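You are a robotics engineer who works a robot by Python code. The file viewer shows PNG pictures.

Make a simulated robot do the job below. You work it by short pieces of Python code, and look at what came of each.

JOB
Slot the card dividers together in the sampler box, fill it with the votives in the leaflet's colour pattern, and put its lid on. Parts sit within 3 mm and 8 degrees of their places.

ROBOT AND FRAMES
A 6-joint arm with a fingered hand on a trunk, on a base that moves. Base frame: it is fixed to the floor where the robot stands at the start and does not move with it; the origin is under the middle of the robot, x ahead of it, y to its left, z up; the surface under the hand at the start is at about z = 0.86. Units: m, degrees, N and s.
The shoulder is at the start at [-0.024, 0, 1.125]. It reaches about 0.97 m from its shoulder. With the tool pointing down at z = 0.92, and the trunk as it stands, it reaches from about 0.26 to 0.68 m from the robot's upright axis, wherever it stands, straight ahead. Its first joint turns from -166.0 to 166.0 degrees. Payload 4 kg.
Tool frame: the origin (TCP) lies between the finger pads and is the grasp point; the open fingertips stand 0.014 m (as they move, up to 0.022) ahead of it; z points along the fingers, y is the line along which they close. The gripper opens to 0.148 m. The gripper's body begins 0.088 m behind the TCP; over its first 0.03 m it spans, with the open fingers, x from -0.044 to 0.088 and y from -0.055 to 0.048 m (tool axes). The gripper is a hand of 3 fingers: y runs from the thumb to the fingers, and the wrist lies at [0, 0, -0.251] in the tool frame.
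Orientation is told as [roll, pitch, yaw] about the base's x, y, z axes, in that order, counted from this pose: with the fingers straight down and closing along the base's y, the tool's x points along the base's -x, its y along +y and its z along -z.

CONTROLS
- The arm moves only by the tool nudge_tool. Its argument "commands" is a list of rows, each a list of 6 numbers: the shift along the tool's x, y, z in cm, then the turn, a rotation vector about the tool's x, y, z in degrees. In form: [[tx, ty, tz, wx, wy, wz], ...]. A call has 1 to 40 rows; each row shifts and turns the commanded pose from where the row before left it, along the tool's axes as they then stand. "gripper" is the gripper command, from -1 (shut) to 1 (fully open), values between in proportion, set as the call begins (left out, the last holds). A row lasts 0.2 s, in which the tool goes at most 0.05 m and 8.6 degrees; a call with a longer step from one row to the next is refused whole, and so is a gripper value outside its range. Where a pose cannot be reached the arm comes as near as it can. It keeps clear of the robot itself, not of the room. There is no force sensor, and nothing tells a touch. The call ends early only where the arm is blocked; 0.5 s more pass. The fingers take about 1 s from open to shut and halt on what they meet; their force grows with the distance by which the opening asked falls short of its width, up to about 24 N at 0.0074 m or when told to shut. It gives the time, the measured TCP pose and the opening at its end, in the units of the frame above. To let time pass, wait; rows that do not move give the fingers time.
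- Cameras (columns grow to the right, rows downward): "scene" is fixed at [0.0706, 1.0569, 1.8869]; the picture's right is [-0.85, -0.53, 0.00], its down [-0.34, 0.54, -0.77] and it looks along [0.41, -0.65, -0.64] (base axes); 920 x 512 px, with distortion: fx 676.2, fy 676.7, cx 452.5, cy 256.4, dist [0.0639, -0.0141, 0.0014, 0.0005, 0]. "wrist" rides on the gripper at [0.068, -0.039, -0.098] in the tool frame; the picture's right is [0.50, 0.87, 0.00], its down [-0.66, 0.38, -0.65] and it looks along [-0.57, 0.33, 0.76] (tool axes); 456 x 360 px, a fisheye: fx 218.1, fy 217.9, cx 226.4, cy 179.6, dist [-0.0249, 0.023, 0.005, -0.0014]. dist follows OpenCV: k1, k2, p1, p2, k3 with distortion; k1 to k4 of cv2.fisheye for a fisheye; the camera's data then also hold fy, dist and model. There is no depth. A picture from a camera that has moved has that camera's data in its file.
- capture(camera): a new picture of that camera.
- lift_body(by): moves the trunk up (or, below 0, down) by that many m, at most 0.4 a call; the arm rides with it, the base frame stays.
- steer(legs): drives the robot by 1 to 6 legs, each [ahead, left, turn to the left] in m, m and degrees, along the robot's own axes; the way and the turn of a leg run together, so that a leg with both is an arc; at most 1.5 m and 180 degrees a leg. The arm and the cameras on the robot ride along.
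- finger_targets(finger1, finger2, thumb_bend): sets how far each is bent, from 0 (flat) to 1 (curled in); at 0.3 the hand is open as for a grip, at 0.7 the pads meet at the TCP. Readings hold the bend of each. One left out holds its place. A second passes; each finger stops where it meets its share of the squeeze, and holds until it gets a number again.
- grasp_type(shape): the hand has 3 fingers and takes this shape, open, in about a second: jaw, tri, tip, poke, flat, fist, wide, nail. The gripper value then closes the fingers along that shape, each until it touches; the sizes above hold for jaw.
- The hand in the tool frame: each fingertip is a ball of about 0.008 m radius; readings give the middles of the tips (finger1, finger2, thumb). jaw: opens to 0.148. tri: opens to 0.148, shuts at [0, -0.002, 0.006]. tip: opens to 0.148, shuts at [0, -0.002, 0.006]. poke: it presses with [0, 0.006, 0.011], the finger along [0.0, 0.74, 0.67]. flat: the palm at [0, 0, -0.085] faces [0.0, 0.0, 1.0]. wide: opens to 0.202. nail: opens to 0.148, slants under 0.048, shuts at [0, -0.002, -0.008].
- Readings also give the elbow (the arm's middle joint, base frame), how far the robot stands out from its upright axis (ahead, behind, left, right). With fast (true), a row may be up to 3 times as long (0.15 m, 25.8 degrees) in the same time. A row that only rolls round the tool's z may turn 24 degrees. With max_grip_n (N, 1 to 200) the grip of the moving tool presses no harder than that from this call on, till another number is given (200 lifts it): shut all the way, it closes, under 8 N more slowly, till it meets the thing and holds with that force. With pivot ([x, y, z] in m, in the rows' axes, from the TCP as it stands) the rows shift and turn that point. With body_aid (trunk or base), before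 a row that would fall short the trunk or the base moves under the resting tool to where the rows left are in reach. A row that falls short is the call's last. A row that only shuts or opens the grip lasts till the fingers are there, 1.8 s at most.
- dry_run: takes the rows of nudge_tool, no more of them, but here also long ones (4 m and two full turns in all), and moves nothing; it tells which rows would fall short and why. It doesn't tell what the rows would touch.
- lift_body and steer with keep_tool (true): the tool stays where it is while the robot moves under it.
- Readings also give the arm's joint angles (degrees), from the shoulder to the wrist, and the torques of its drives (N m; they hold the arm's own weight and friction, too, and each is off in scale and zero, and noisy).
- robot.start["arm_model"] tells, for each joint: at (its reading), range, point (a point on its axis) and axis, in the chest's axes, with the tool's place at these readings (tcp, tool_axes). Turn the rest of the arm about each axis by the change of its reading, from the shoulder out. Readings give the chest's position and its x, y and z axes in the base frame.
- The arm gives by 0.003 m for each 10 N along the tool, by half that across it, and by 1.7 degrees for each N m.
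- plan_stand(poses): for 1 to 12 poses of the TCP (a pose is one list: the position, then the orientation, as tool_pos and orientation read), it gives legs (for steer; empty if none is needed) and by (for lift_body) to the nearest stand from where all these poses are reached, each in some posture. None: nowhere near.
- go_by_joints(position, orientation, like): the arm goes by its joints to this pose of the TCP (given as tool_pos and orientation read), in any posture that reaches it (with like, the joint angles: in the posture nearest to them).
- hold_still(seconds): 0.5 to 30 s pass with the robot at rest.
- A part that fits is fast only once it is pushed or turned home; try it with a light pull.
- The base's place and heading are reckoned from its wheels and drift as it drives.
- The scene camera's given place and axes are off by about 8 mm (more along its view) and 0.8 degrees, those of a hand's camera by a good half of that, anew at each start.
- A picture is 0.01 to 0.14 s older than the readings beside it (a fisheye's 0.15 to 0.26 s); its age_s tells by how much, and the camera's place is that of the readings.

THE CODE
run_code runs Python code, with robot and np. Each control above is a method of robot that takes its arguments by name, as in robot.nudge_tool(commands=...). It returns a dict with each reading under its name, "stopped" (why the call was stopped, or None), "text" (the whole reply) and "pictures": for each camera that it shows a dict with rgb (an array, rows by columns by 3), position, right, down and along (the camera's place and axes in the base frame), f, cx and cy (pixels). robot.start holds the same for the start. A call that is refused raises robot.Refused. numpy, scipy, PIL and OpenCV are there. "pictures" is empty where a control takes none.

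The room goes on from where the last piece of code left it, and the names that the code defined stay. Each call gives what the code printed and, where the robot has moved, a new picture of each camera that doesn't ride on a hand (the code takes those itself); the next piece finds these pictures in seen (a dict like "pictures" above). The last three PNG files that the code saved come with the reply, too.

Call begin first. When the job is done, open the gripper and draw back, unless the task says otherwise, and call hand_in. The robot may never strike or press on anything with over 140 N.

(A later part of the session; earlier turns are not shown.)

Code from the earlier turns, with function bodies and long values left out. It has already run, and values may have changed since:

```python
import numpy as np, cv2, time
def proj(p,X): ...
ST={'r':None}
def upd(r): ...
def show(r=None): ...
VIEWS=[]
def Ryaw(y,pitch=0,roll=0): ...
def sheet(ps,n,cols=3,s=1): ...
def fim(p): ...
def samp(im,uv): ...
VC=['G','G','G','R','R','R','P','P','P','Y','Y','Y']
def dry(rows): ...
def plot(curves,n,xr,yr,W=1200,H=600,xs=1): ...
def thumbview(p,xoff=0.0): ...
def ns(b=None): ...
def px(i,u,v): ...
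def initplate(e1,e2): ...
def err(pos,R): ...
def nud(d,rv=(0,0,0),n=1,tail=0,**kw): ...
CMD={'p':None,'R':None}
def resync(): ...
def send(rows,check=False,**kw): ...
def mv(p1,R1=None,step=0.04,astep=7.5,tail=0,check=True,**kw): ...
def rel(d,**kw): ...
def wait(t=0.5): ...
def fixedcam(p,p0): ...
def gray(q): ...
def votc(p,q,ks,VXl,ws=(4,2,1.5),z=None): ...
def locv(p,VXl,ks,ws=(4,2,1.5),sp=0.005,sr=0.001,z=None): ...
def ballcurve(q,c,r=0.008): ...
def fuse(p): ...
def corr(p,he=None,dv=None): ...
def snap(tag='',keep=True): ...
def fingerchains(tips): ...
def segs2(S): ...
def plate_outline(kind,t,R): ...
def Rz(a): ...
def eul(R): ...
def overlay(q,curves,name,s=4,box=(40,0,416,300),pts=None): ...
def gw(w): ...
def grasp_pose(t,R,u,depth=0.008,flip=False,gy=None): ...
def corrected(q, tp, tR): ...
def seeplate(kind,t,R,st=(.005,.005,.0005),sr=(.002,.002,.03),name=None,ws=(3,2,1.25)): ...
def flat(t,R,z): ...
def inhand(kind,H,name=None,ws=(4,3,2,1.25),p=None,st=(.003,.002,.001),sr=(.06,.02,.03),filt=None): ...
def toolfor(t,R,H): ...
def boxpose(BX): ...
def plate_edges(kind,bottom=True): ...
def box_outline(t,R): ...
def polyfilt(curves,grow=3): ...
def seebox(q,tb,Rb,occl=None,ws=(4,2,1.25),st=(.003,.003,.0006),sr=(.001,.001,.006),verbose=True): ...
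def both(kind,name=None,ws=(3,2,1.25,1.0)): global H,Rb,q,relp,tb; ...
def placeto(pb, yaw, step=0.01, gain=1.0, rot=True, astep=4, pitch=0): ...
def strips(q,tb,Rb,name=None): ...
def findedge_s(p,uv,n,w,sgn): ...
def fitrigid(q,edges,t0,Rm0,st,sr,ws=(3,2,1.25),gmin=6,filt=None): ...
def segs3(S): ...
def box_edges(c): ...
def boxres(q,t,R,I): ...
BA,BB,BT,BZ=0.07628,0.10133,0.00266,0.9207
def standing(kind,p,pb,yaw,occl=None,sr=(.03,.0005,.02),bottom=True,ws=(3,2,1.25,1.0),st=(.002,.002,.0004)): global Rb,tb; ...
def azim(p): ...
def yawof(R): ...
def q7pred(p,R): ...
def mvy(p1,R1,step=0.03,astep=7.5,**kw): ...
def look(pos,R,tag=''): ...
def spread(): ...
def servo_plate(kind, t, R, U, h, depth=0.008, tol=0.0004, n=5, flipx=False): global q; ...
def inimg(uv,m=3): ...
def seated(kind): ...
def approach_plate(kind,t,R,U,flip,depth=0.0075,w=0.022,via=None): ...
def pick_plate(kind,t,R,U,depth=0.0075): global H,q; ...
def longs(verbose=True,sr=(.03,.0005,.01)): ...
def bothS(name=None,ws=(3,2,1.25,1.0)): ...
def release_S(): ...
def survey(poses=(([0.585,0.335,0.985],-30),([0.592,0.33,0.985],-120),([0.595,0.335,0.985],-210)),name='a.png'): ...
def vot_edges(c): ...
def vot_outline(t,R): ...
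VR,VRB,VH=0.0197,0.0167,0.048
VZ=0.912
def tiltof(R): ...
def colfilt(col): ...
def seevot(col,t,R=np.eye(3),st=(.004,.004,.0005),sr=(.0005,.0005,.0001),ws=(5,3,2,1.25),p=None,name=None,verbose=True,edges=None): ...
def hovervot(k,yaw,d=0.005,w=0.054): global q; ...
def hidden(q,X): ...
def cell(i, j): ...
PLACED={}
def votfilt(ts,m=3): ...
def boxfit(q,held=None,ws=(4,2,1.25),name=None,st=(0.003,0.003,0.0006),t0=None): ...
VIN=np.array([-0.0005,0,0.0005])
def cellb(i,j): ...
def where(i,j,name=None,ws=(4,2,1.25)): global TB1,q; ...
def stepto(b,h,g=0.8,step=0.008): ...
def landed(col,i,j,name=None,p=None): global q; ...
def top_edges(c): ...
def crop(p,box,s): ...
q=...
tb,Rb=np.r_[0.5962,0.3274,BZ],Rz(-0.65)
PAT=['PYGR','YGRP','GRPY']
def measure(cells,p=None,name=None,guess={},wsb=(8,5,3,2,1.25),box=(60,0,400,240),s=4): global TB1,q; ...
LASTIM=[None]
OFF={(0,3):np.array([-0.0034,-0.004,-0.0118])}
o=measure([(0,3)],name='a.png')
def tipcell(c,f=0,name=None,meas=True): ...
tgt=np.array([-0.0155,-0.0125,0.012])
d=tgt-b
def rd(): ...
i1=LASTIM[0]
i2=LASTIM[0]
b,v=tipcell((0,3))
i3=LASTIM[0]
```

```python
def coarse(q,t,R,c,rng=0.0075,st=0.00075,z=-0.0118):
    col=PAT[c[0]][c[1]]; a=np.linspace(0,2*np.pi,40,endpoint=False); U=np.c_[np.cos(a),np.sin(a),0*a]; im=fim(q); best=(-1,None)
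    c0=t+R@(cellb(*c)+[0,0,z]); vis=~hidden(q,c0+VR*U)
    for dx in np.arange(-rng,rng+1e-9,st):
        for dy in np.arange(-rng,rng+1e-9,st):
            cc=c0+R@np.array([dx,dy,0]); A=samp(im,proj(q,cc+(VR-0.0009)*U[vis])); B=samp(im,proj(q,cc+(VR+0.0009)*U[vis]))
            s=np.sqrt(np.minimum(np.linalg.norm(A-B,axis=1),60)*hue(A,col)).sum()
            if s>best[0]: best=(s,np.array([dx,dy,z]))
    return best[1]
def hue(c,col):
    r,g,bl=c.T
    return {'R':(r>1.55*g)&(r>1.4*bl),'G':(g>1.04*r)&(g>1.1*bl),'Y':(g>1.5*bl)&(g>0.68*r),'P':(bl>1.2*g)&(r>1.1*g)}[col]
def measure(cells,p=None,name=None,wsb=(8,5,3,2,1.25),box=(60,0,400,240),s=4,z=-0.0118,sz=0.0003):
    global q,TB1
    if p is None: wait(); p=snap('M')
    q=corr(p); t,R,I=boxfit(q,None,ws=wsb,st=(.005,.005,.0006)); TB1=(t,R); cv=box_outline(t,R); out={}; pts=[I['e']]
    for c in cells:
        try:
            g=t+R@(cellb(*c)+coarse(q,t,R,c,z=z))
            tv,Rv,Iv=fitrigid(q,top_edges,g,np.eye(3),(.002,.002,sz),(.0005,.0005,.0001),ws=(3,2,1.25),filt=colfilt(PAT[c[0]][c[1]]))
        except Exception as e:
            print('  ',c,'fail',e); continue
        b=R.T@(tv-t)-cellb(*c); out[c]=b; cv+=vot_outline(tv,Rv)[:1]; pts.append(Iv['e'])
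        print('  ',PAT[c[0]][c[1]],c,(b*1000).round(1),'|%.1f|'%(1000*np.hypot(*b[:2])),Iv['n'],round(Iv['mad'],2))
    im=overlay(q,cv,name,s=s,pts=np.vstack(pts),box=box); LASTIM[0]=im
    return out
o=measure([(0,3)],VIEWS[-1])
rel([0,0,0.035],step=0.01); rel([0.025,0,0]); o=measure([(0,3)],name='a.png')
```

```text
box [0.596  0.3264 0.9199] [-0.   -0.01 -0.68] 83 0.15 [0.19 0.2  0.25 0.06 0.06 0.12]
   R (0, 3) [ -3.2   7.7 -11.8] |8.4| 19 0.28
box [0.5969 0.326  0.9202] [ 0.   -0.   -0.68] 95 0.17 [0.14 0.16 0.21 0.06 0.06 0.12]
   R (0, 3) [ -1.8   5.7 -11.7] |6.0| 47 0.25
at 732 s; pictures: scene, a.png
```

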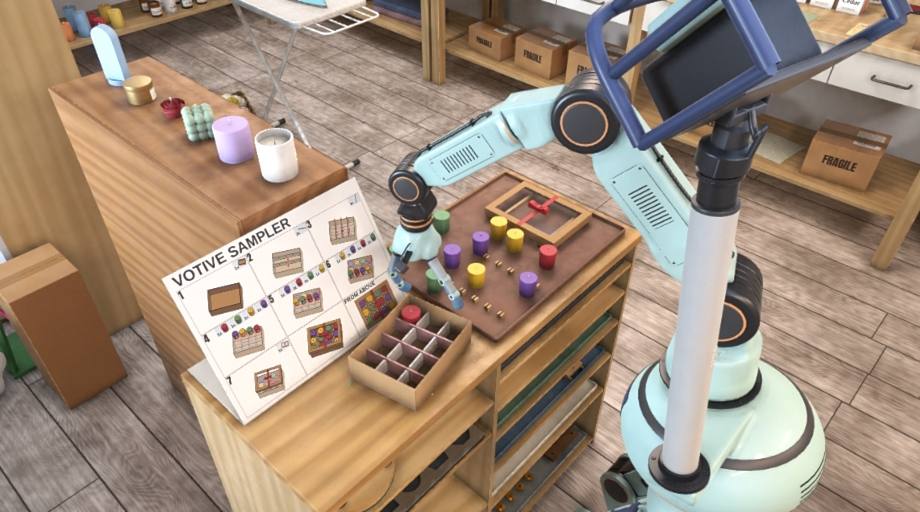

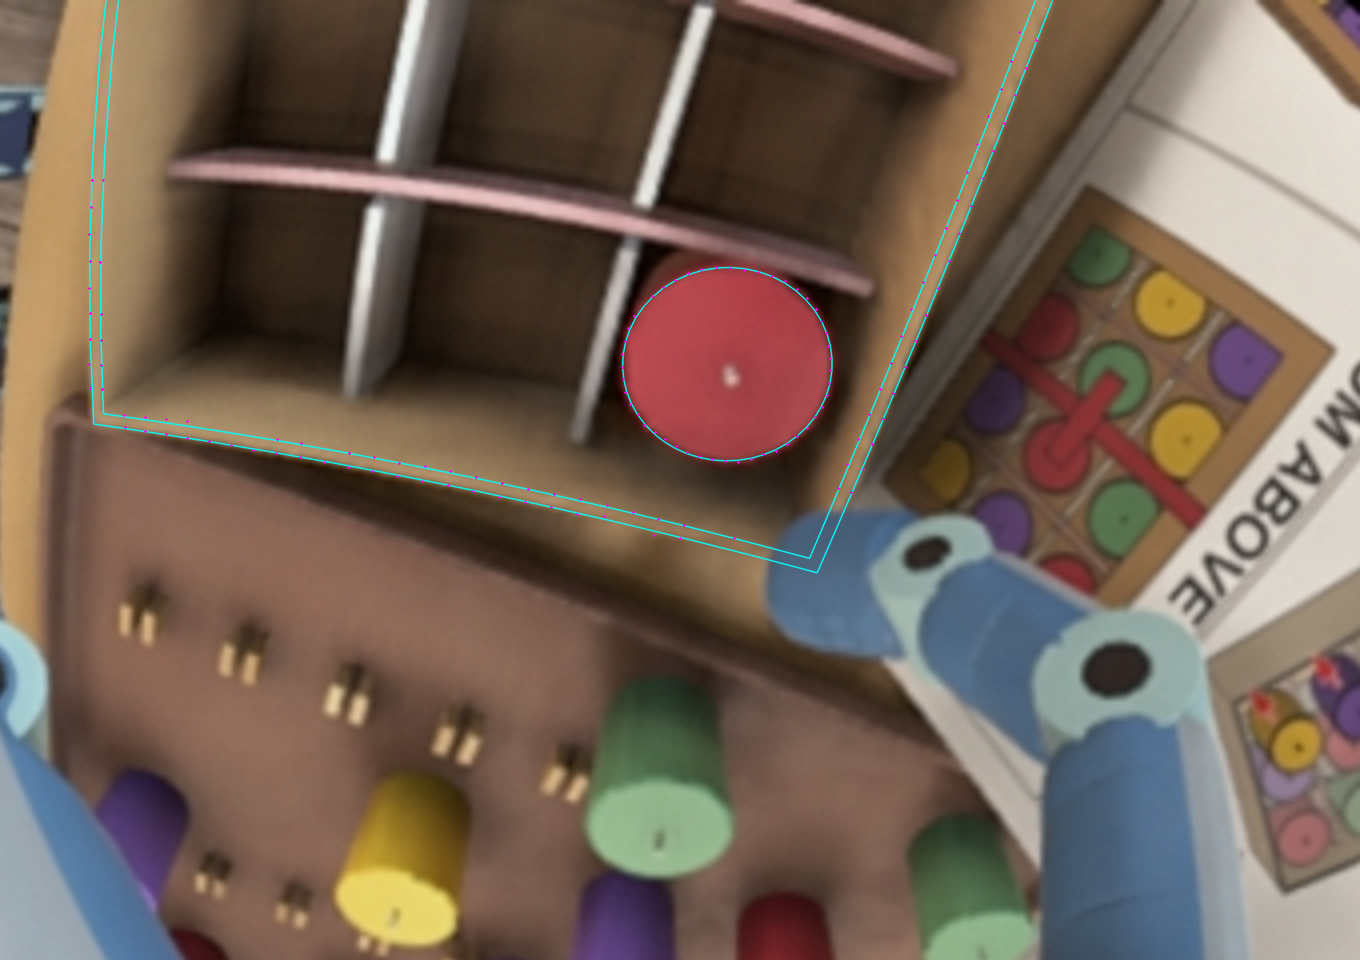

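```python
tb,Rb=np.r_[0.5964,0.3262,BZ],Rz(-0.66); PLACED[(0,3)]=cell(0,3)+o[(0,3)]
rel([-0.03,0.03,0.02]); spread(); n0=len(VIEWS)
survey((([0.60,0.30,0.985],-120),([0.595,0.31,0.985],-30)))
for p in VIEWS[n0:]:
    measure([(0,3)],p); measure([(0,3)],p,sz=0.004)
```

```text
L in box [ 25.65  -0.07 -23.38] [ 0.57 -0.03 89.53] 91 0.11 sd [0.22 0.13 0.54 0.27 0.28 0.09] | box [0.5966 0.3261 0.9206] -0.83 155
L in box [-25.57  -0.38 -23.36] [-0.27 -0.05 89.95] 86 0.13 sd [0.29 0.13 0.55 0.28 0.27 0.1 ] | box [0.5966 0.3261 0.9206] -0.85 155
S in box [ -0.07  -0.58 -23.45] [0.86 0.   0.29] 50 0.08 sd [0.42 0.2  0.6  0.7  0.28 0.17] | box [0.5966 0.3261 0.9206] -0.85 155
S in box [  0.19  49.69 -23.79] [-0.  -0.   0.3] 36 0.07 sd [0.34 0.11 0.53 1.15 0.29 0.15] | box [0.5966 0.3261 0.9206] -0.85 155
S in box [  0.14 -50.57 -23.3 ] [-0.1   0.04  1.69] 40 0.11 sd [0.36 0.31 0.53 1.04 0.28 0.25] | box [0.5966 0.3261 0.9206] -0.85 155
L in box [ 25.79   0.53 -23.15] [-0.82 -0.07 89.53] 104 0.12 sd [0.23 0.29 0.47 0.32 0.25 0.15] | box [0.5967 0.3273 0.9214] -0.73 152
L in box [-24.83  -1.33 -22.74] [-0.44  0.05 89.79] 91 0.09 sd [0.38 0.18 0.5  0.27 0.27 0.11] | box [0.5967 0.3273 0.9214] -0.71 150
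S in box [  0.1   -0.15 -23.31] [-0.04 -0.03  0.18] 42 0.13 sd [0.35 0.14 0.69 1.11 0.28 0.15] | box [0.5967 0.3273 0.9214] -0.71 150
S in box [  0.47  50.13 -23.46] [-0.38 -0.02  0.14] 50 0.11 sd [0.34 0.25 0.58 0.93 0.27 0.19] | box [0.5967 0.3273 0.9214] -0.71 150
S in box [ -0.17 -50.62 -23.7 ] [-0.79  0.12  1.26] 45 0.15 sd [0.36 0.16 0.6  0.83 0.28 0.17] | box [0.5967 0.3273 0.9214] -0.71 150
box [0.5966 0.3261 0.9206] [ 0.   -0.   -0.83] 155 0.2 [0.09 0.25 0.17 0.06 0.06 0.09]
   R (0, 3) [ -1.3   5.2 -11.8] |5.4| 46 0.17
box [0.5966 0.3261 0.9206] [ 0.   -0.   -0.83] 155 0.2 [0.09 0.25 0.17 0.06 0.06 0.09]
   R (0, 3) [ -1.2   4.8 -12.4] |4.9| 46 0.15
box [0.5967 0.3273 0.9214] [ 0.01  0.03 -0.71] 150 0.24 [0.1  0.13 0.15 0.06 0.05 0.08]
   R (0, 3) [ -1.6   5.  -11.8] |5.2| 48 0.2
box [0.5967 0.3273 0.9214] [ 0.01  0.03 -0.71] 150 0.24 [0.1  0.13 0.15 0.06 0.05 0.08]
   R (0, 3) [ -1.1   4.8 -12.5] |4.9| 48 0.21
at 739 s; pictures: scene, a.png
```

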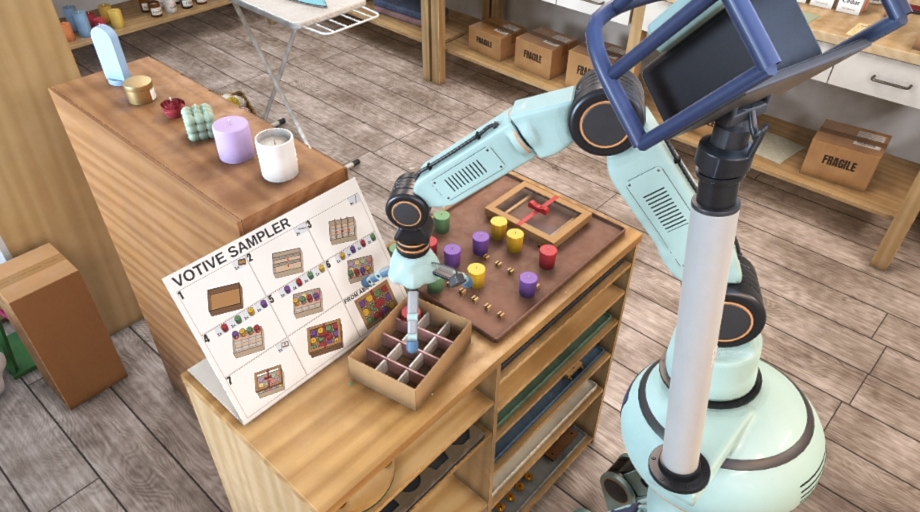

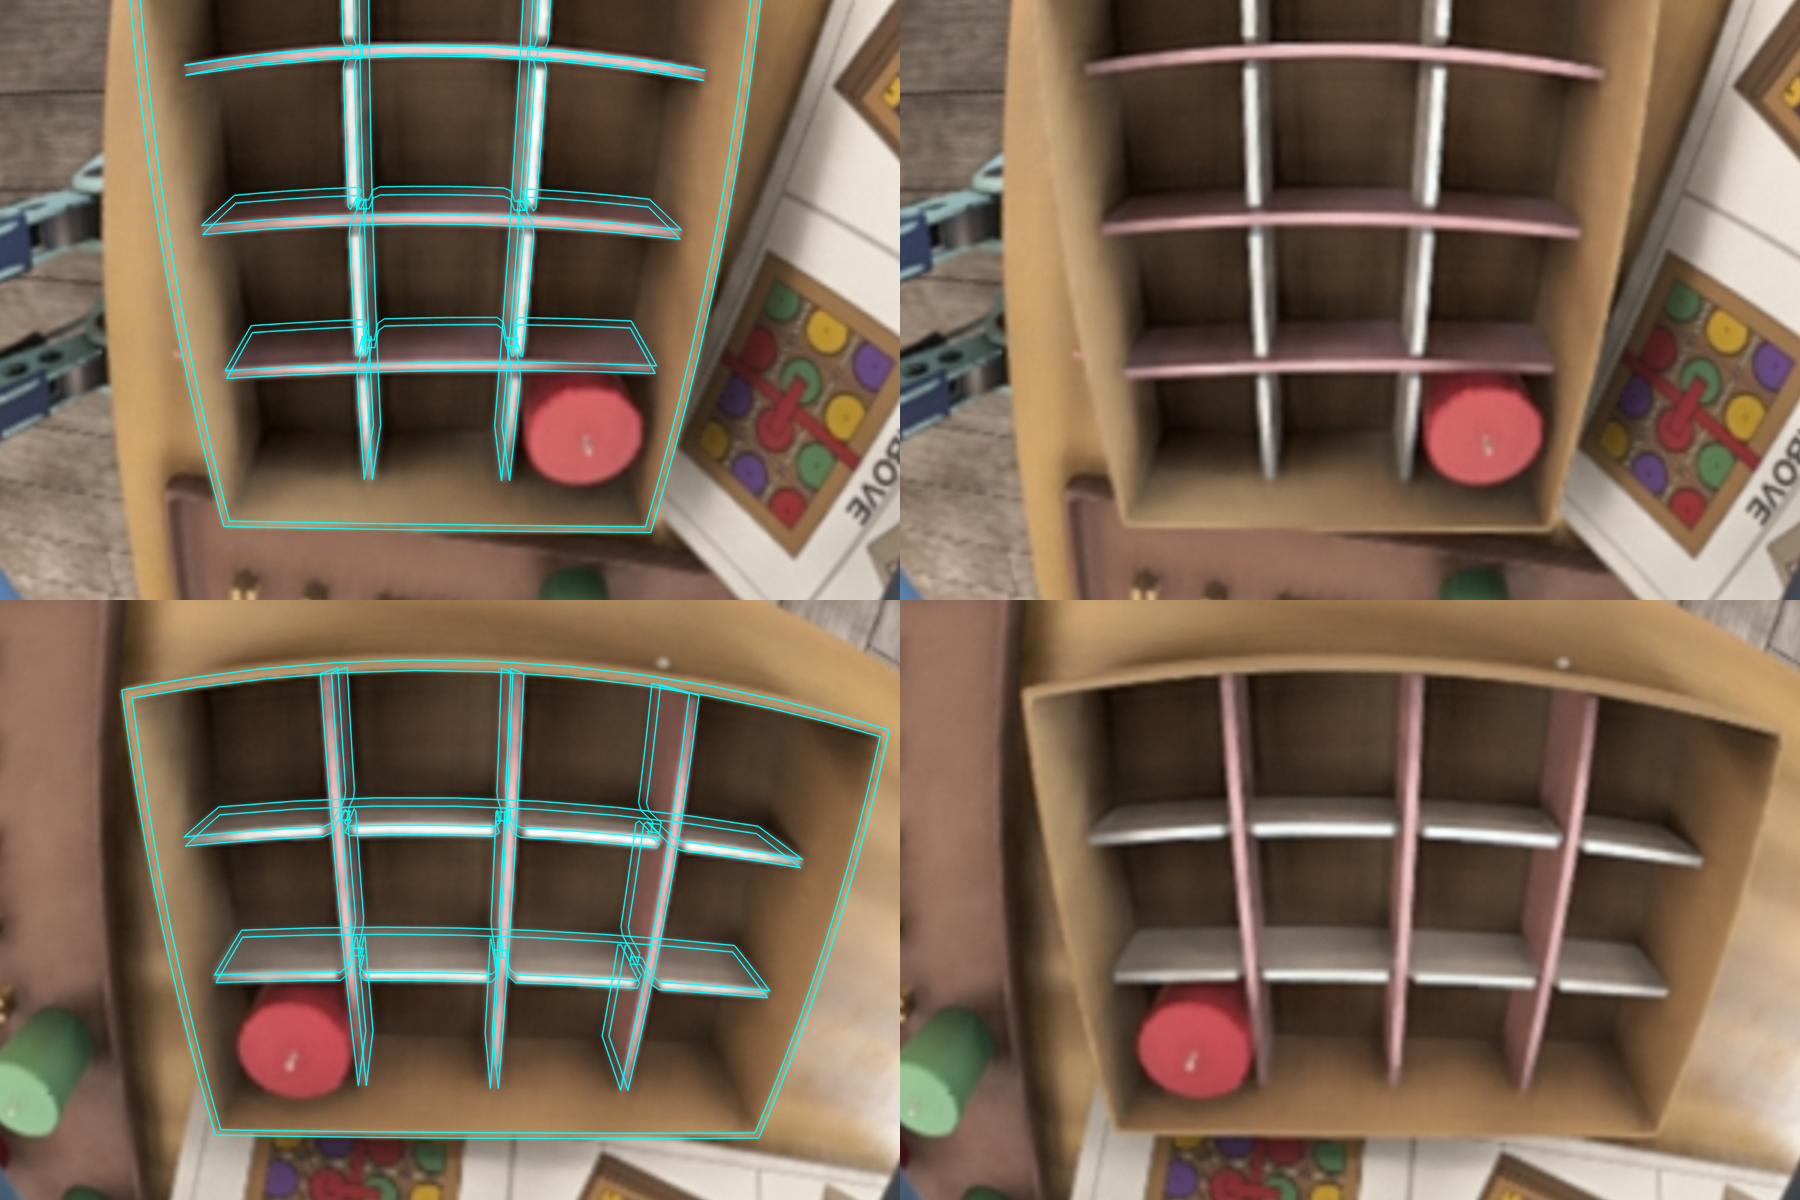

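```python
OFF[(0,3)]=np.array([-0.0012,0.0049,-0.0123]); PLACED[(0,3)]=cell(0,3)+OFF[(0,3)]
upd(robot.finger_targets(finger1=0.6)); 
mvy(cell(0,3)+[-0.025,0.016,0.05],Ryaw(-100)); upd(robot.finger_targets(finger1=0.6))
def tipcell(c,f=0,name=None,meas=True):
    o=measure([c] if meas else [],name=name,z=-0.0122)
    tip=q['tp']+q['tR']@np.array(q['tips'][f]); t,R=TB1
    b=R.T@(tip-t)-cellb(*c); b[2]-=0.008; print('   tip bottom in cell',(b*1000).round(1),'bend',ST['r']['bend'], np.round(q['tips'][f]*1000,1),np.round(ST['r']['joint torques'][1:4:2],1))
    return b,o.get(c)
b,v=tipcell((0,3))
tgt=np.array([-0.0092,0.0375,0.004]); rel(Rb@(tgt-b),step=0.012)
b,v=tipcell((0,3))
tgt[2]=-0.0165; d=tgt-b; d[:2]*=0.7; rel(Rb@d,step=0.005,check=False)
b,v=tipcell((0,3),name='a.png')
u=np.array([0.24,-0.97,0])
for k in range(8):
    rel(Rb@(u*0.0015),step=0.001,check=False); b,v=tipcell((0,3),name='b.png')
    if v is None or v[1]<0.0035: break
```

```text
box [0.5964 0.326  0.9207] [-0.01 -0.   -0.89] 123 0.16 [0.09 0.21 0.18 0.06 0.06 0.1 ]
   R (0, 3) [ -1.5   5.7 -12.1] |5.8| 30 0.21
   tip bottom in cell [-7.5 37.6 34.9] bend [0.6, 0.01, 0.0] [23.  14.2  6.6] [-18.6  -6.2]
box [0.5954 0.326  0.9208] [-0.01 -0.01 -0.72] 115 0.23 [0.12 0.22 0.17 0.06 0.06 0.09]
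   R (0, 3) [ -1.6   5.  -12.1] |5.3| 30 0.22
   tip bottom in cell [-9.9 35.6  3.8] bend [0.6, 0.01, 0.0] [23.  14.2  6.6] [-19.4  -5.9]
box [0.5968 0.3252 0.9206] [-0.01 -0.01 -0.75] 98 0.21 [0.14 0.25 0.16 0.06 0.06 0.1 ]
   R (0, 3) [ -1.5   5.  -12.1] |5.2| 32 0.16
   tip bottom in cell [ -9.5  38.8 -15.4] bend [0.6, 0.01, 0.0] [23.  14.2  6.6] [-19.7  -5.3]
box [0.5963 0.3266 0.9207] [-0.01 -0.01 -0.74] 98 0.22 [0.16 0.26 0.19 0.06 0.06 0.11]
   R (0, 3) [ -1.3   4.9 -12.2] |5.1| 34 0.19
   tip bottom in cell [ -9.   36.2 -16.3] bend [0.6, 0.01, 0.0] [23.  14.2  6.6] [-18.8  -5.2]
box [0.5962 0.3276 0.9204] [-0.01 -0.02 -0.76] 104 0.22 [0.16 0.25 0.19 0.06 0.05 0.1 ]
   R (0, 3) [ -1.5   5.  -12.1] |5.2| 33 0.27
   tip bottom in cell [ -9.   34.2 -16.4] bend [0.6, 0.01, 0.0] [23.  14.2  6.6] [-19.6  -5.7]
box [0.5956 0.3267 0.9202] [-0.01 -0.01 -0.67] 99 0.22 [0.17 0.25 0.2  0.06 0.05 0.1 ]
   R (0, 3) [ -1.5   4.9 -12.1] |5.1| 31 0.16
   tip bottom in cell [ -8.1  32.8 -16.3] bend [0.6, 0.01, 0.0] [23.  14.2  6.6] [-19.4  -5.3]
box [0.5958 0.3266 0.9199] [ 0.   -0.01 -0.66] 97 0.24 [0.15 0.24 0.18 0.06 0.05 0.1 ]
   R (0, 3) [ -1.3   4.7 -12.1] |4.8| 31 0.19
   tip bottom in cell [ -8.   30.5 -16.4] bend [0.6, 0.01, 0.0] [23.  14.2  6.6] [-18.9  -5.6]
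box [0.5954 0.3267 0.9202] [-0.01 -0.02 -0.66] 104 0.18 [0.16 0.23 0.19 0.06 0.05 0.1 ]
   R (0, 3) [ -1.    3.5 -12.1] |3.7| 30 0.18
   tip bottom in cell [ -7.5  29.7 -16.2] bend [0.6, 0.01, 0.0] [23.  14.2  6.6] [-19.2  -5.5]
box [0.5961 0.3256 0.9208] [-0.01 -0.01 -0.75] 98 0.17 [0.16 0.23 0.19 0.06 0.05 0.1 ]
   R (0, 3) [ -0.4   2.5 -12.1] |2.5| 32 0.21
   tip bottom in cell [ -6.6  28.7 -16.1] bend [0.6, 0.01, 0.0] [23.  14.2  6.6] [-19.5  -5.7]
at 754 s; pictures: scene, a.png, b.png
```

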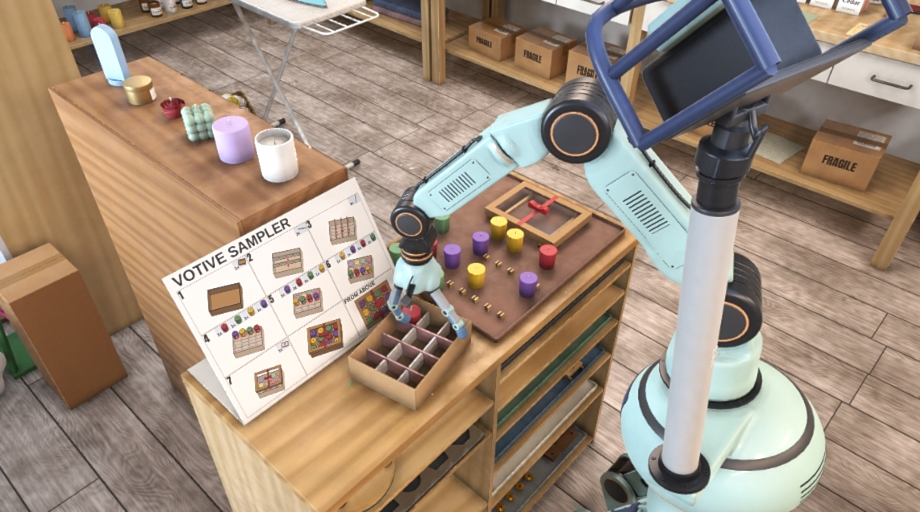

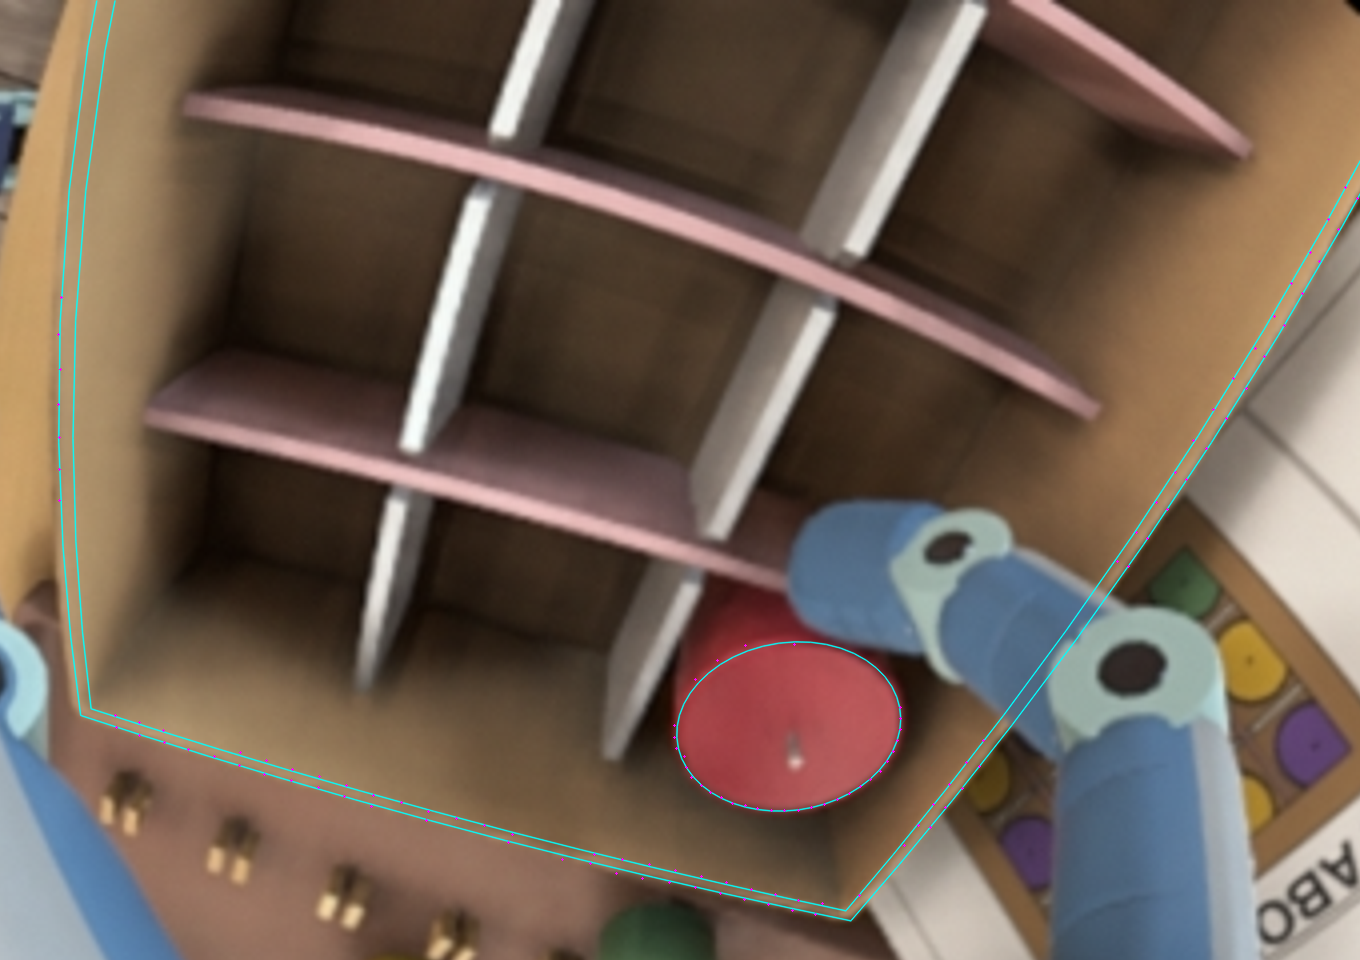

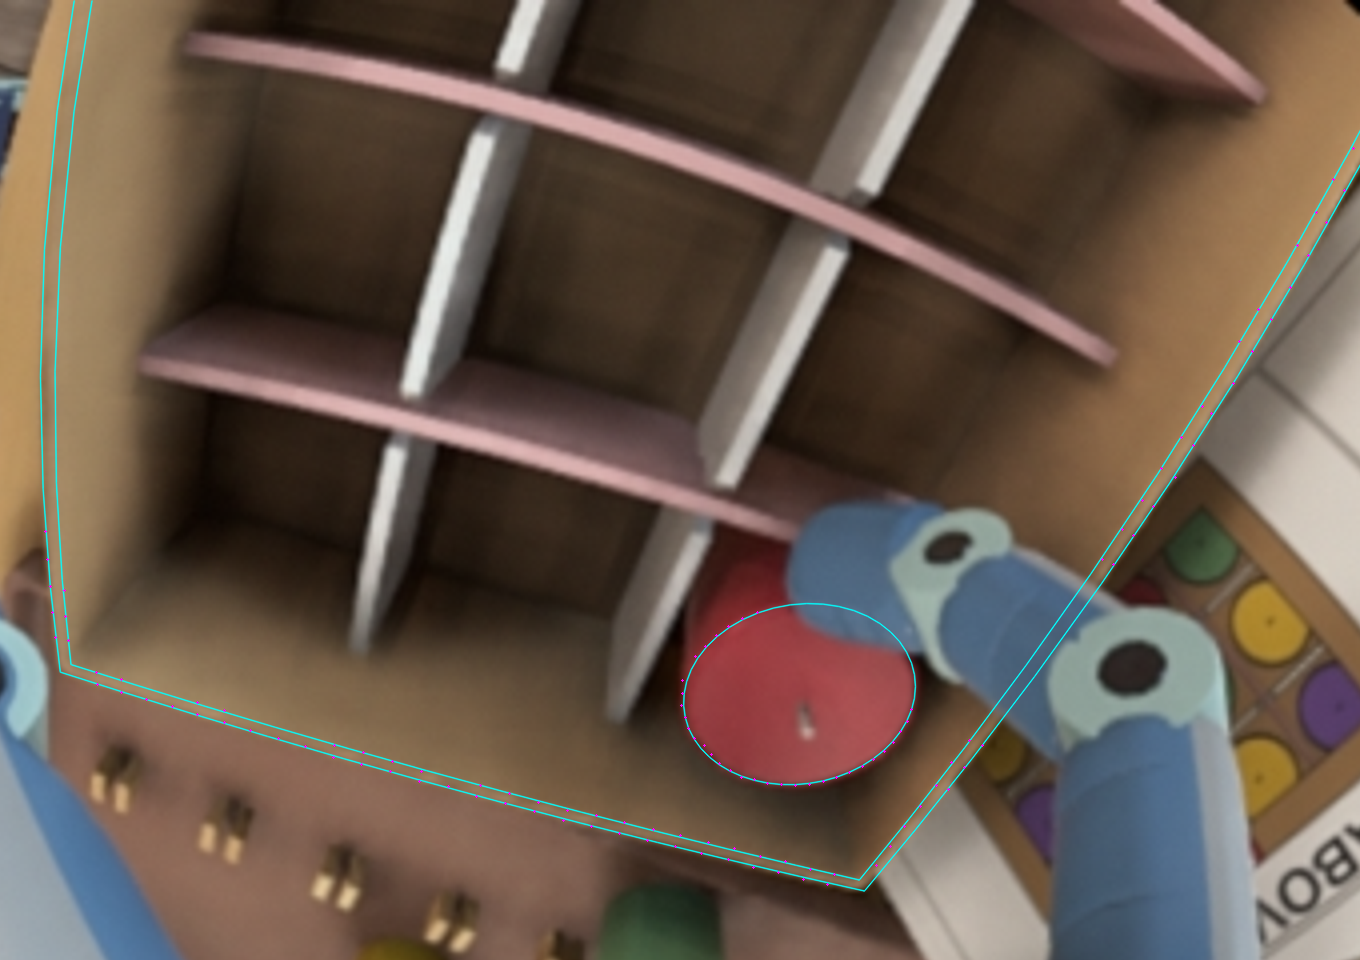

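```python
for k in range(3):
    rel(Rb@(np.array([0.1,-1,0])*0.0012),step=0.001,check=False); b,v=tipcell((0,3))
    if v is None or v[1]<0.0007: break
rel(Rb@np.array([-0.001,0.004,0.001]),step=0.002,check=False); b,v=tipcell((0,3))
rel([0,0,0.05],step=0.012); b,v=tipcell((0,3),name='a.png')
```

```text
box [0.5956 0.326  0.9201] [-0.01 -0.02 -0.73] 97 0.2 [0.14 0.22 0.17 0.06 0.06 0.11]
   R (0, 3) [ -0.4   1.1 -12.1] |1.2| 30 0.23
   tip bottom in cell [ -7.   27.1 -16.1] bend [0.6, 0.01, 0.0] [23.  14.2  6.6] [-19.   -5.8]
box [0.5962 0.3259 0.92  ] [-0.01 -0.01 -0.69] 99 0.17 [0.15 0.22 0.18 0.06 0.06 0.11]
   R (0, 3) [ -0.3   0.6 -12.1] |0.7| 31 0.3
   tip bottom in cell [ -7.2  27.2 -15.1] bend [0.6, 0.01, 0.0] [23.  14.2  6.6] [-19.2  -5.5]
box [0.5967 0.3264 0.9206] [-0.   -0.01 -0.73] 96 0.17 [0.14 0.23 0.17 0.06 0.05 0.1 ]
   R (0, 3) [  0.1   0.6 -12.1] |0.6| 33 0.29
   tip bottom in cell [ -7.1  30.4 -15.2] bend [0.6, 0.01, 0.0] [23.  14.2  6.6] [-19.1  -5.3]
box [0.5964 0.326  0.9193] [ 0.   -0.01 -0.83] 120 0.2 [0.1  0.21 0.19 0.06 0.06 0.11]
   R (0, 3) [  0.    0.9 -12.2] |0.9| 28 0.22
   tip bottom in cell [-7.8 30.4 34.2] bend [0.6, 0.01, 0.0] [23.  14.2  6.6] [-18.1  -6. ]
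at 759 s; pictures: scene, a.png
```

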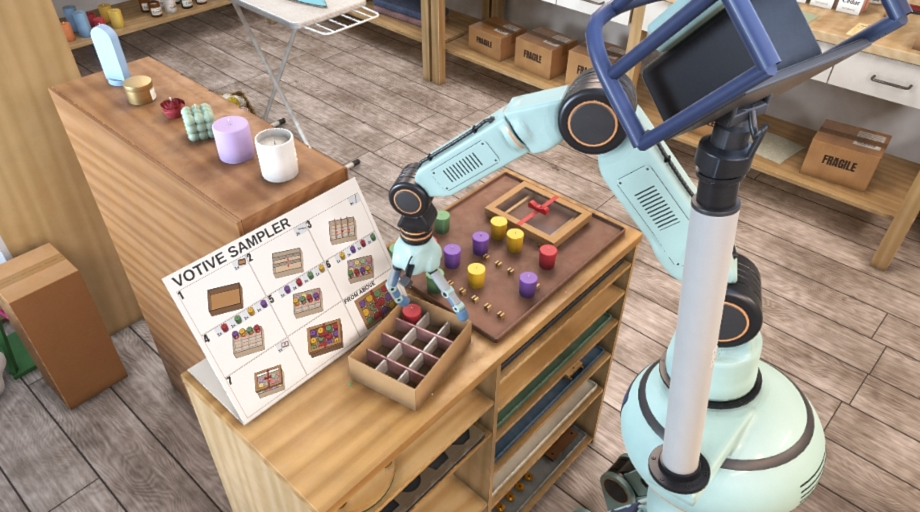

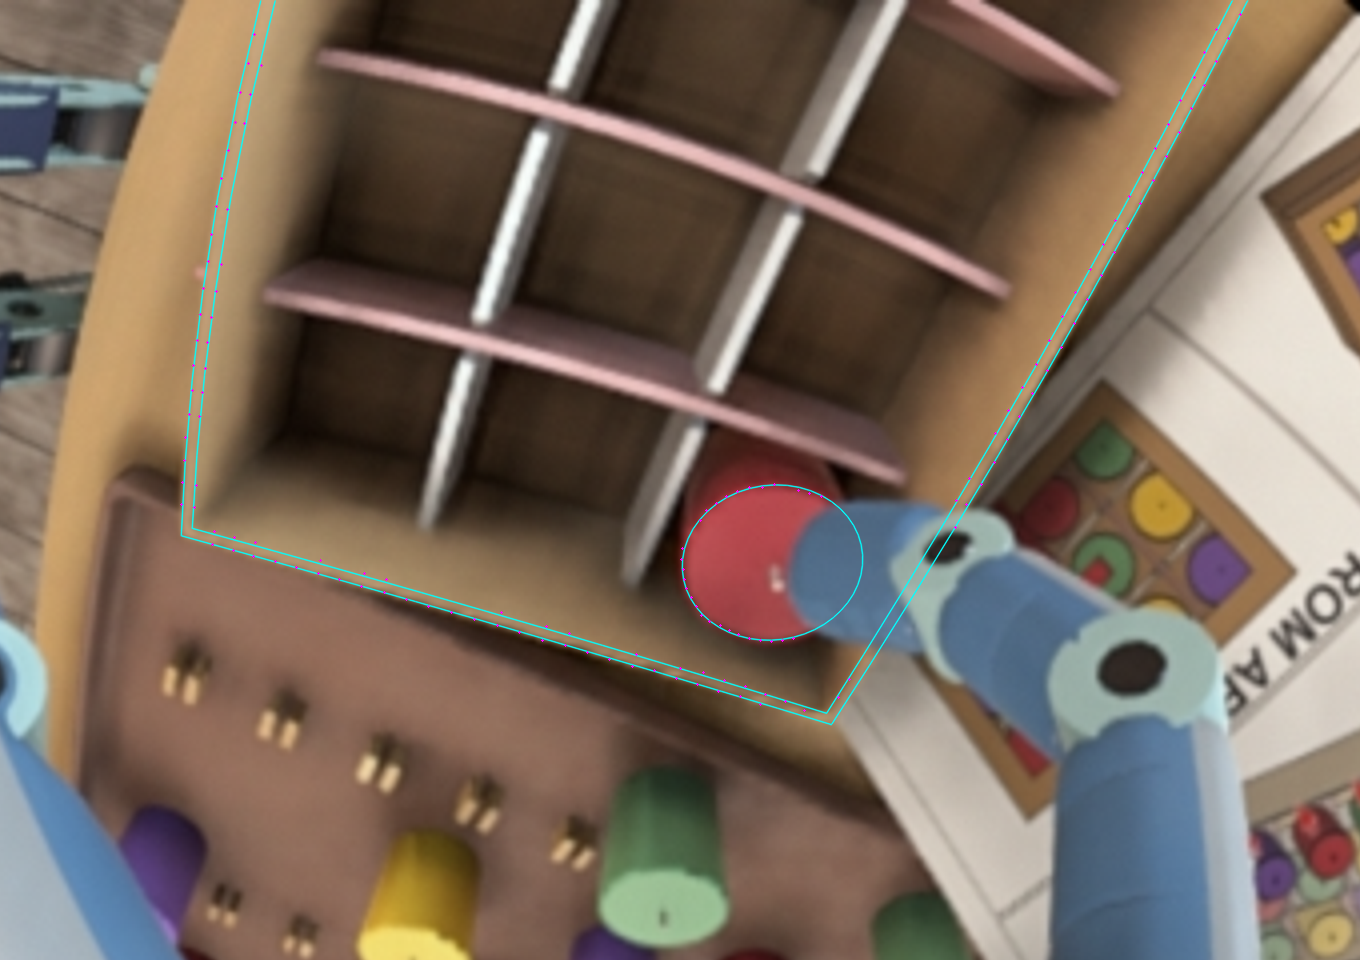

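```python
OFF[(0,3)]=v; PLACED[(0,3)]=cell(0,3)+v
def clear(z=1.0):
    if CMD['p'][2]<z-0.002: rel([0,0,z-CMD['p'][2]],step=0.02)
def pick(k,yaw,F=3,d=0.0048,w=0.054):
    global VIN,q
    clear(); send([[0]*6],max_grip_n=24)
    upd(robot.grasp_type(shape='jaw'))
    t=hovervot(k,yaw,d=d,w=w); e=q['tR'].T@(t-q['tp'])
    if abs(e[2]-0.001)>0.0007 or np.hypot(*e[:2])>0.0012:
        de=t-q['tp']; rel([0.6*de[0],0.6*de[1],0.8*(de[2]+0.001)],step=0.002,check=False); q,t,R,I=seevot(VC[k],[t[0],t[1],VZ],ws=(3,2,1.25))
    send([[0]*6]*9,gripper=-1,max_grip_n=F)
    q,t,R,I=seevot(VC[k],t,ws=(3,2,1.25)); VIN=q['tR'].T@(t-q['tp']); show()
    rel([0,0,0.01],step=0.003,check=False)
    t=heldfit(VC[k],'a.png'); return t
def heldfit(col,name=None,p=None):
    global q
    if p is None: wait(); p=snap('H')
    q=corr(p); q_,t,R,I=seevot(col,q['tp']+q['tR']@VIN,st=(.001,.001,.001),ws=(2,1.25),p=p,name=name,edges=top_edges); return t
t=pick(8,15)
```

```text
vot [0.481  0.0414 0.9122] tilt [-0. -0.] 58 0.26 | in tool [-0.1   1.01 24.86] w 0.0544
vot [0.4801 0.0417 0.9123] tilt [-0.  0.] 67 0.25 | in tool [-0.36 -0.71 16.29] w 0.0544
vot [0.4807 0.0417 0.9125] tilt [-0. -0.] 59 0.24 | in tool [-0.22  0.41  2.7 ] w 0.0544
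vot [0.4814 0.0417 0.9121] tilt [-0. -0.] 61 0.24 | in tool [-0.05  0.36  0.38] w 0.0544
vot [0.4815 0.0414 0.9122] tilt [-0. -0.] 43 0.16 | in tool [-0.06  0.03  0.17] w 0.0367
t 774.7 pos [0.482, 0.0419, 0.9122] ori [0.2, 0.2, 15.2] w 0.0367 bend [0.6, 0.6, 0.6] q [5.4, 17.9, 0.0, 125.6, 1.2, 29.3, -122.7]
vot [0.4806 0.0415 0.9234] tilt [-0. -0.] 35 0.13 | in tool [ 0.08 -0.04 -0.54] w 0.0381
at 776 s; pictures: scene, a.png
```

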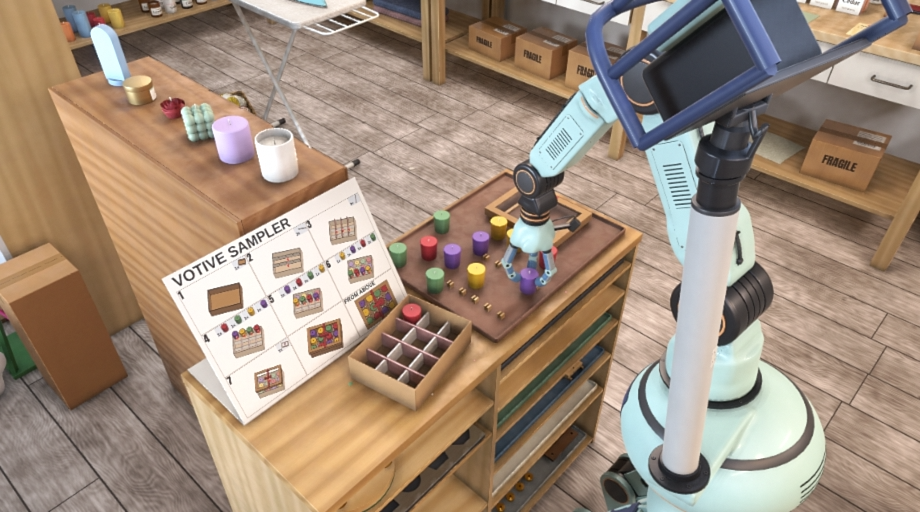

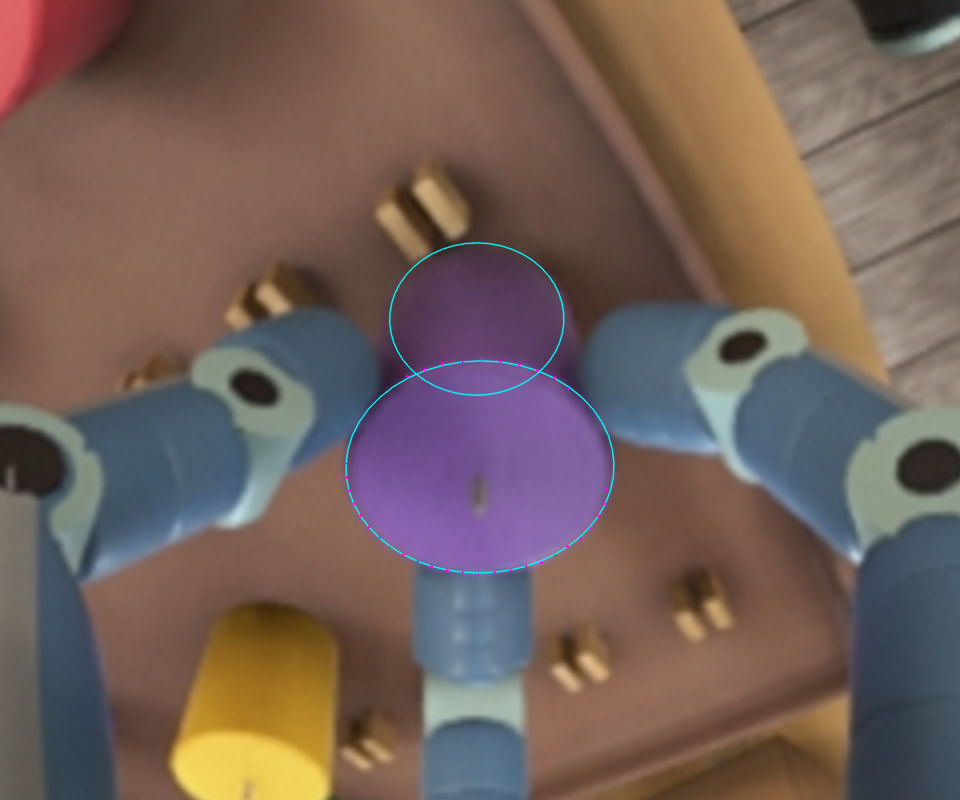

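```python
def where(i,j,name=None,ws=(5,3,2,1.25)):
    global q,TB1,tb,Rb
    wait(); q=corr(snap('P')); vt=q['tp']+q['tR']@VIN
    t,R,I=boxfit(q,vt,name=name,ws=ws); TB1=(t,R)
    b=R.T@(vt-t)-cellb(i,j); print('  votive top in cell',(b*1000).round(1),'ori',ST['r']['orientation'],'w',ST['r']['gripper_width'])
    return b
def lower(c,yaw,h,bias=(0,0)):
    global VIN
    col=PAT[c[0]][c[1]]; bias=np.r_[bias,0]
    clear(1.01); mvy(cell(*c)+[0,0,0.088],Ryaw(yaw),step=0.025)
    t=heldfit(col); v2=q['tR'].T@(t-q['tp']); assert np.linalg.norm(v2-VIN)<0.002 and ST['r']['gripper_width']>0.033
    VIN=(VIN+v2)/2
    b=where(*c)-bias; stepto(b,0.052,1,0.015)
    b=where(*c)-bias; stepto(b,0.03)
    b=where(*c)-bias; assert np.hypot(*b[:2])<0.003; stepto(b,h-VIN[2]+0.004,0.7,0.005)
    b=where(*c)-bias; stepto(b,h-VIN[2],0.6,0.003)
    b=where(*c,name='a.png')-bias
    for k in range(3):
        if np.hypot(*b[:2])<0.0008 and abs(b[2]+VIN[2]-h)<0.0008: break
        stepto(b,b[2]+0.7*(h-VIN[2]-b[2]),0.6,0.003); b=where(*c,name='a.png')-bias
    heldfit(col,'b.png',p=VIEWS[-1]); print(ST['r']['fingertips'])
    return b
b=lower((0,0),14.3,0.0155)
```

```text
vot [0.6471 0.3986 1.0074] tilt [-0. -0.] 35 0.16 | in tool [ 0.27 -0.1  -0.  ] w 0.0371
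box [0.5966 0.3273 0.9204] [-0.01 -0.   -0.7 ] 115 0.13 [0.14 0.15 0.27 0.06 0.06 0.09]
  votive top in cell [-0.2 -3.1 87. ] ori [-0.1, -0.1, 14.7] w 0.0371
box [0.597  0.3283 0.9206] [ 0.    0.   -0.66] 95 0.14 [0.14 0.19 0.27 0.06 0.06 0.1 ]
  votive top in cell [-0.5 -0.1 51.6] ori [-0.1, -0.1, 14.7] w 0.0371
box [0.5959 0.3277 0.9213] [ 0.    0.   -0.57] 85 0.15 [0.14 0.24 0.26 0.06 0.06 0.12]
  votive top in cell [-0.5  1.  31.2] ori [-0.1, -0.1, 14.7] w 0.0366
box [0.5954 0.3286 0.9208] [ 0.   -0.   -0.69] 81 0.15 [0.13 0.25 0.22 0.06 0.06 0.13]
  votive top in cell [-0.3  0.8 19.7] ori [-0.1, -0.1, 14.7] w 0.0368
box [0.5959 0.3278 0.9204] [-0.    0.   -0.68] 81 0.16 [0.12 0.26 0.22 0.06 0.06 0.13]
  votive top in cell [ 0.3  0.  15.9] ori [-0.1, -0.1, 14.7] w 0.0372
vot [0.6474 0.4023 0.9363] tilt [0. 0.] 35 0.11 | in tool [-0.24 -0.07  0.13] w 0.0372
[[0.0224, 0.0121, 0.0069], [-0.0219, 0.0117, 0.0055], [-0.0004, -0.0272, 0.0052]]
at 788 s; pictures: scene, a.png, b.png
```

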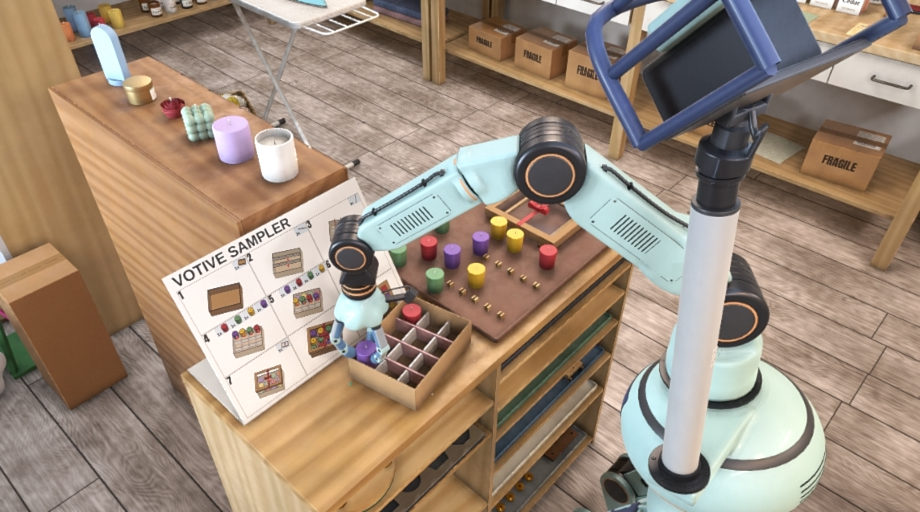

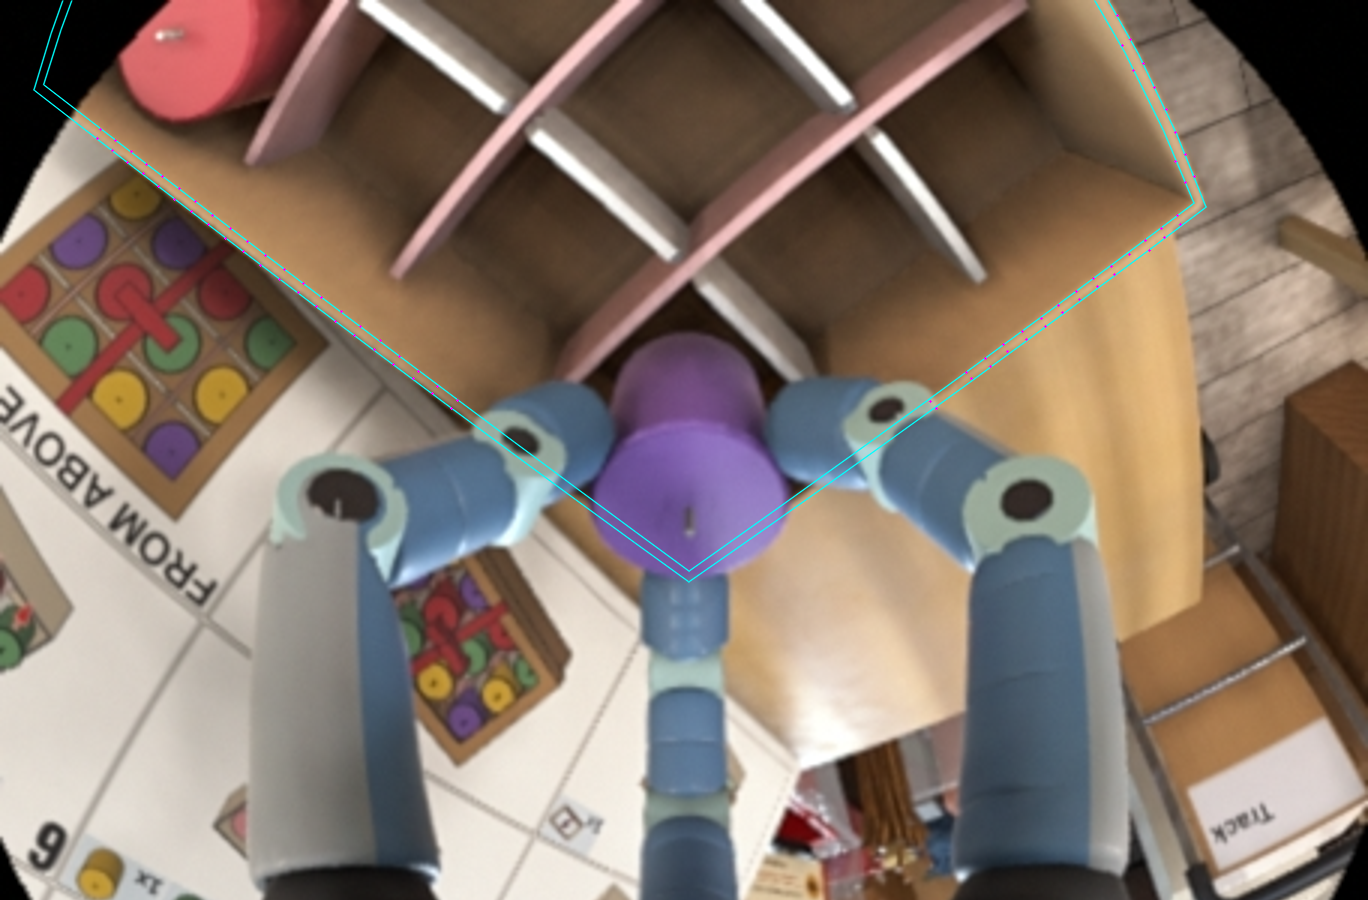

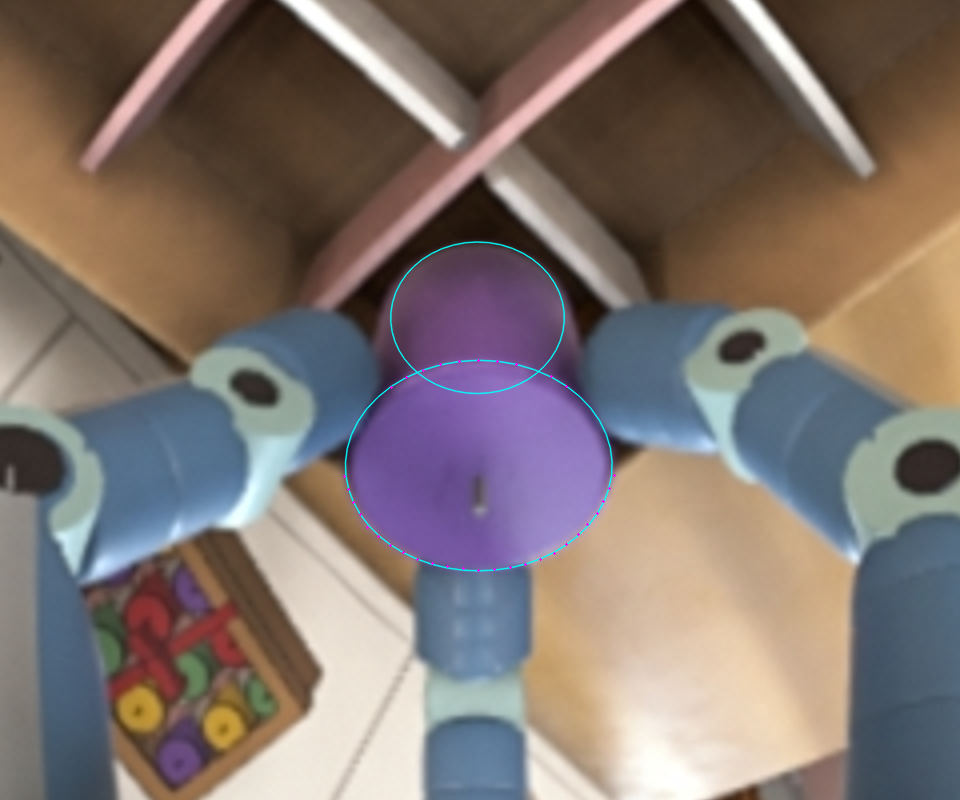

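```python
def release(c,w=0.0415):
    send([[0]*6]*4,gripper=gw(w)); o=measure([c],name='a.png',z=-0.0122); show(); return o.get(c)
v=release((0,0))
```

```text
box [0.5957 0.3278 0.9205] [ 0.   -0.   -0.77] 89 0.18 [0.13 0.22 0.19 0.06 0.06 0.1 ]
   P (0, 0) [ -3.5  -5.1 -12. ] |6.2| 35 0.33
t 789.9 pos [0.648, 0.4019, 0.9356] ori [-0.1, -0.1, 14.7] w 0.0425 bend [0.59, 0.59, 0.58] q [-36.5, 39.9, 0.0, 79.8, -5.7, 54.3, -76.2]
at 790 s; pictures: scene, a.png
```

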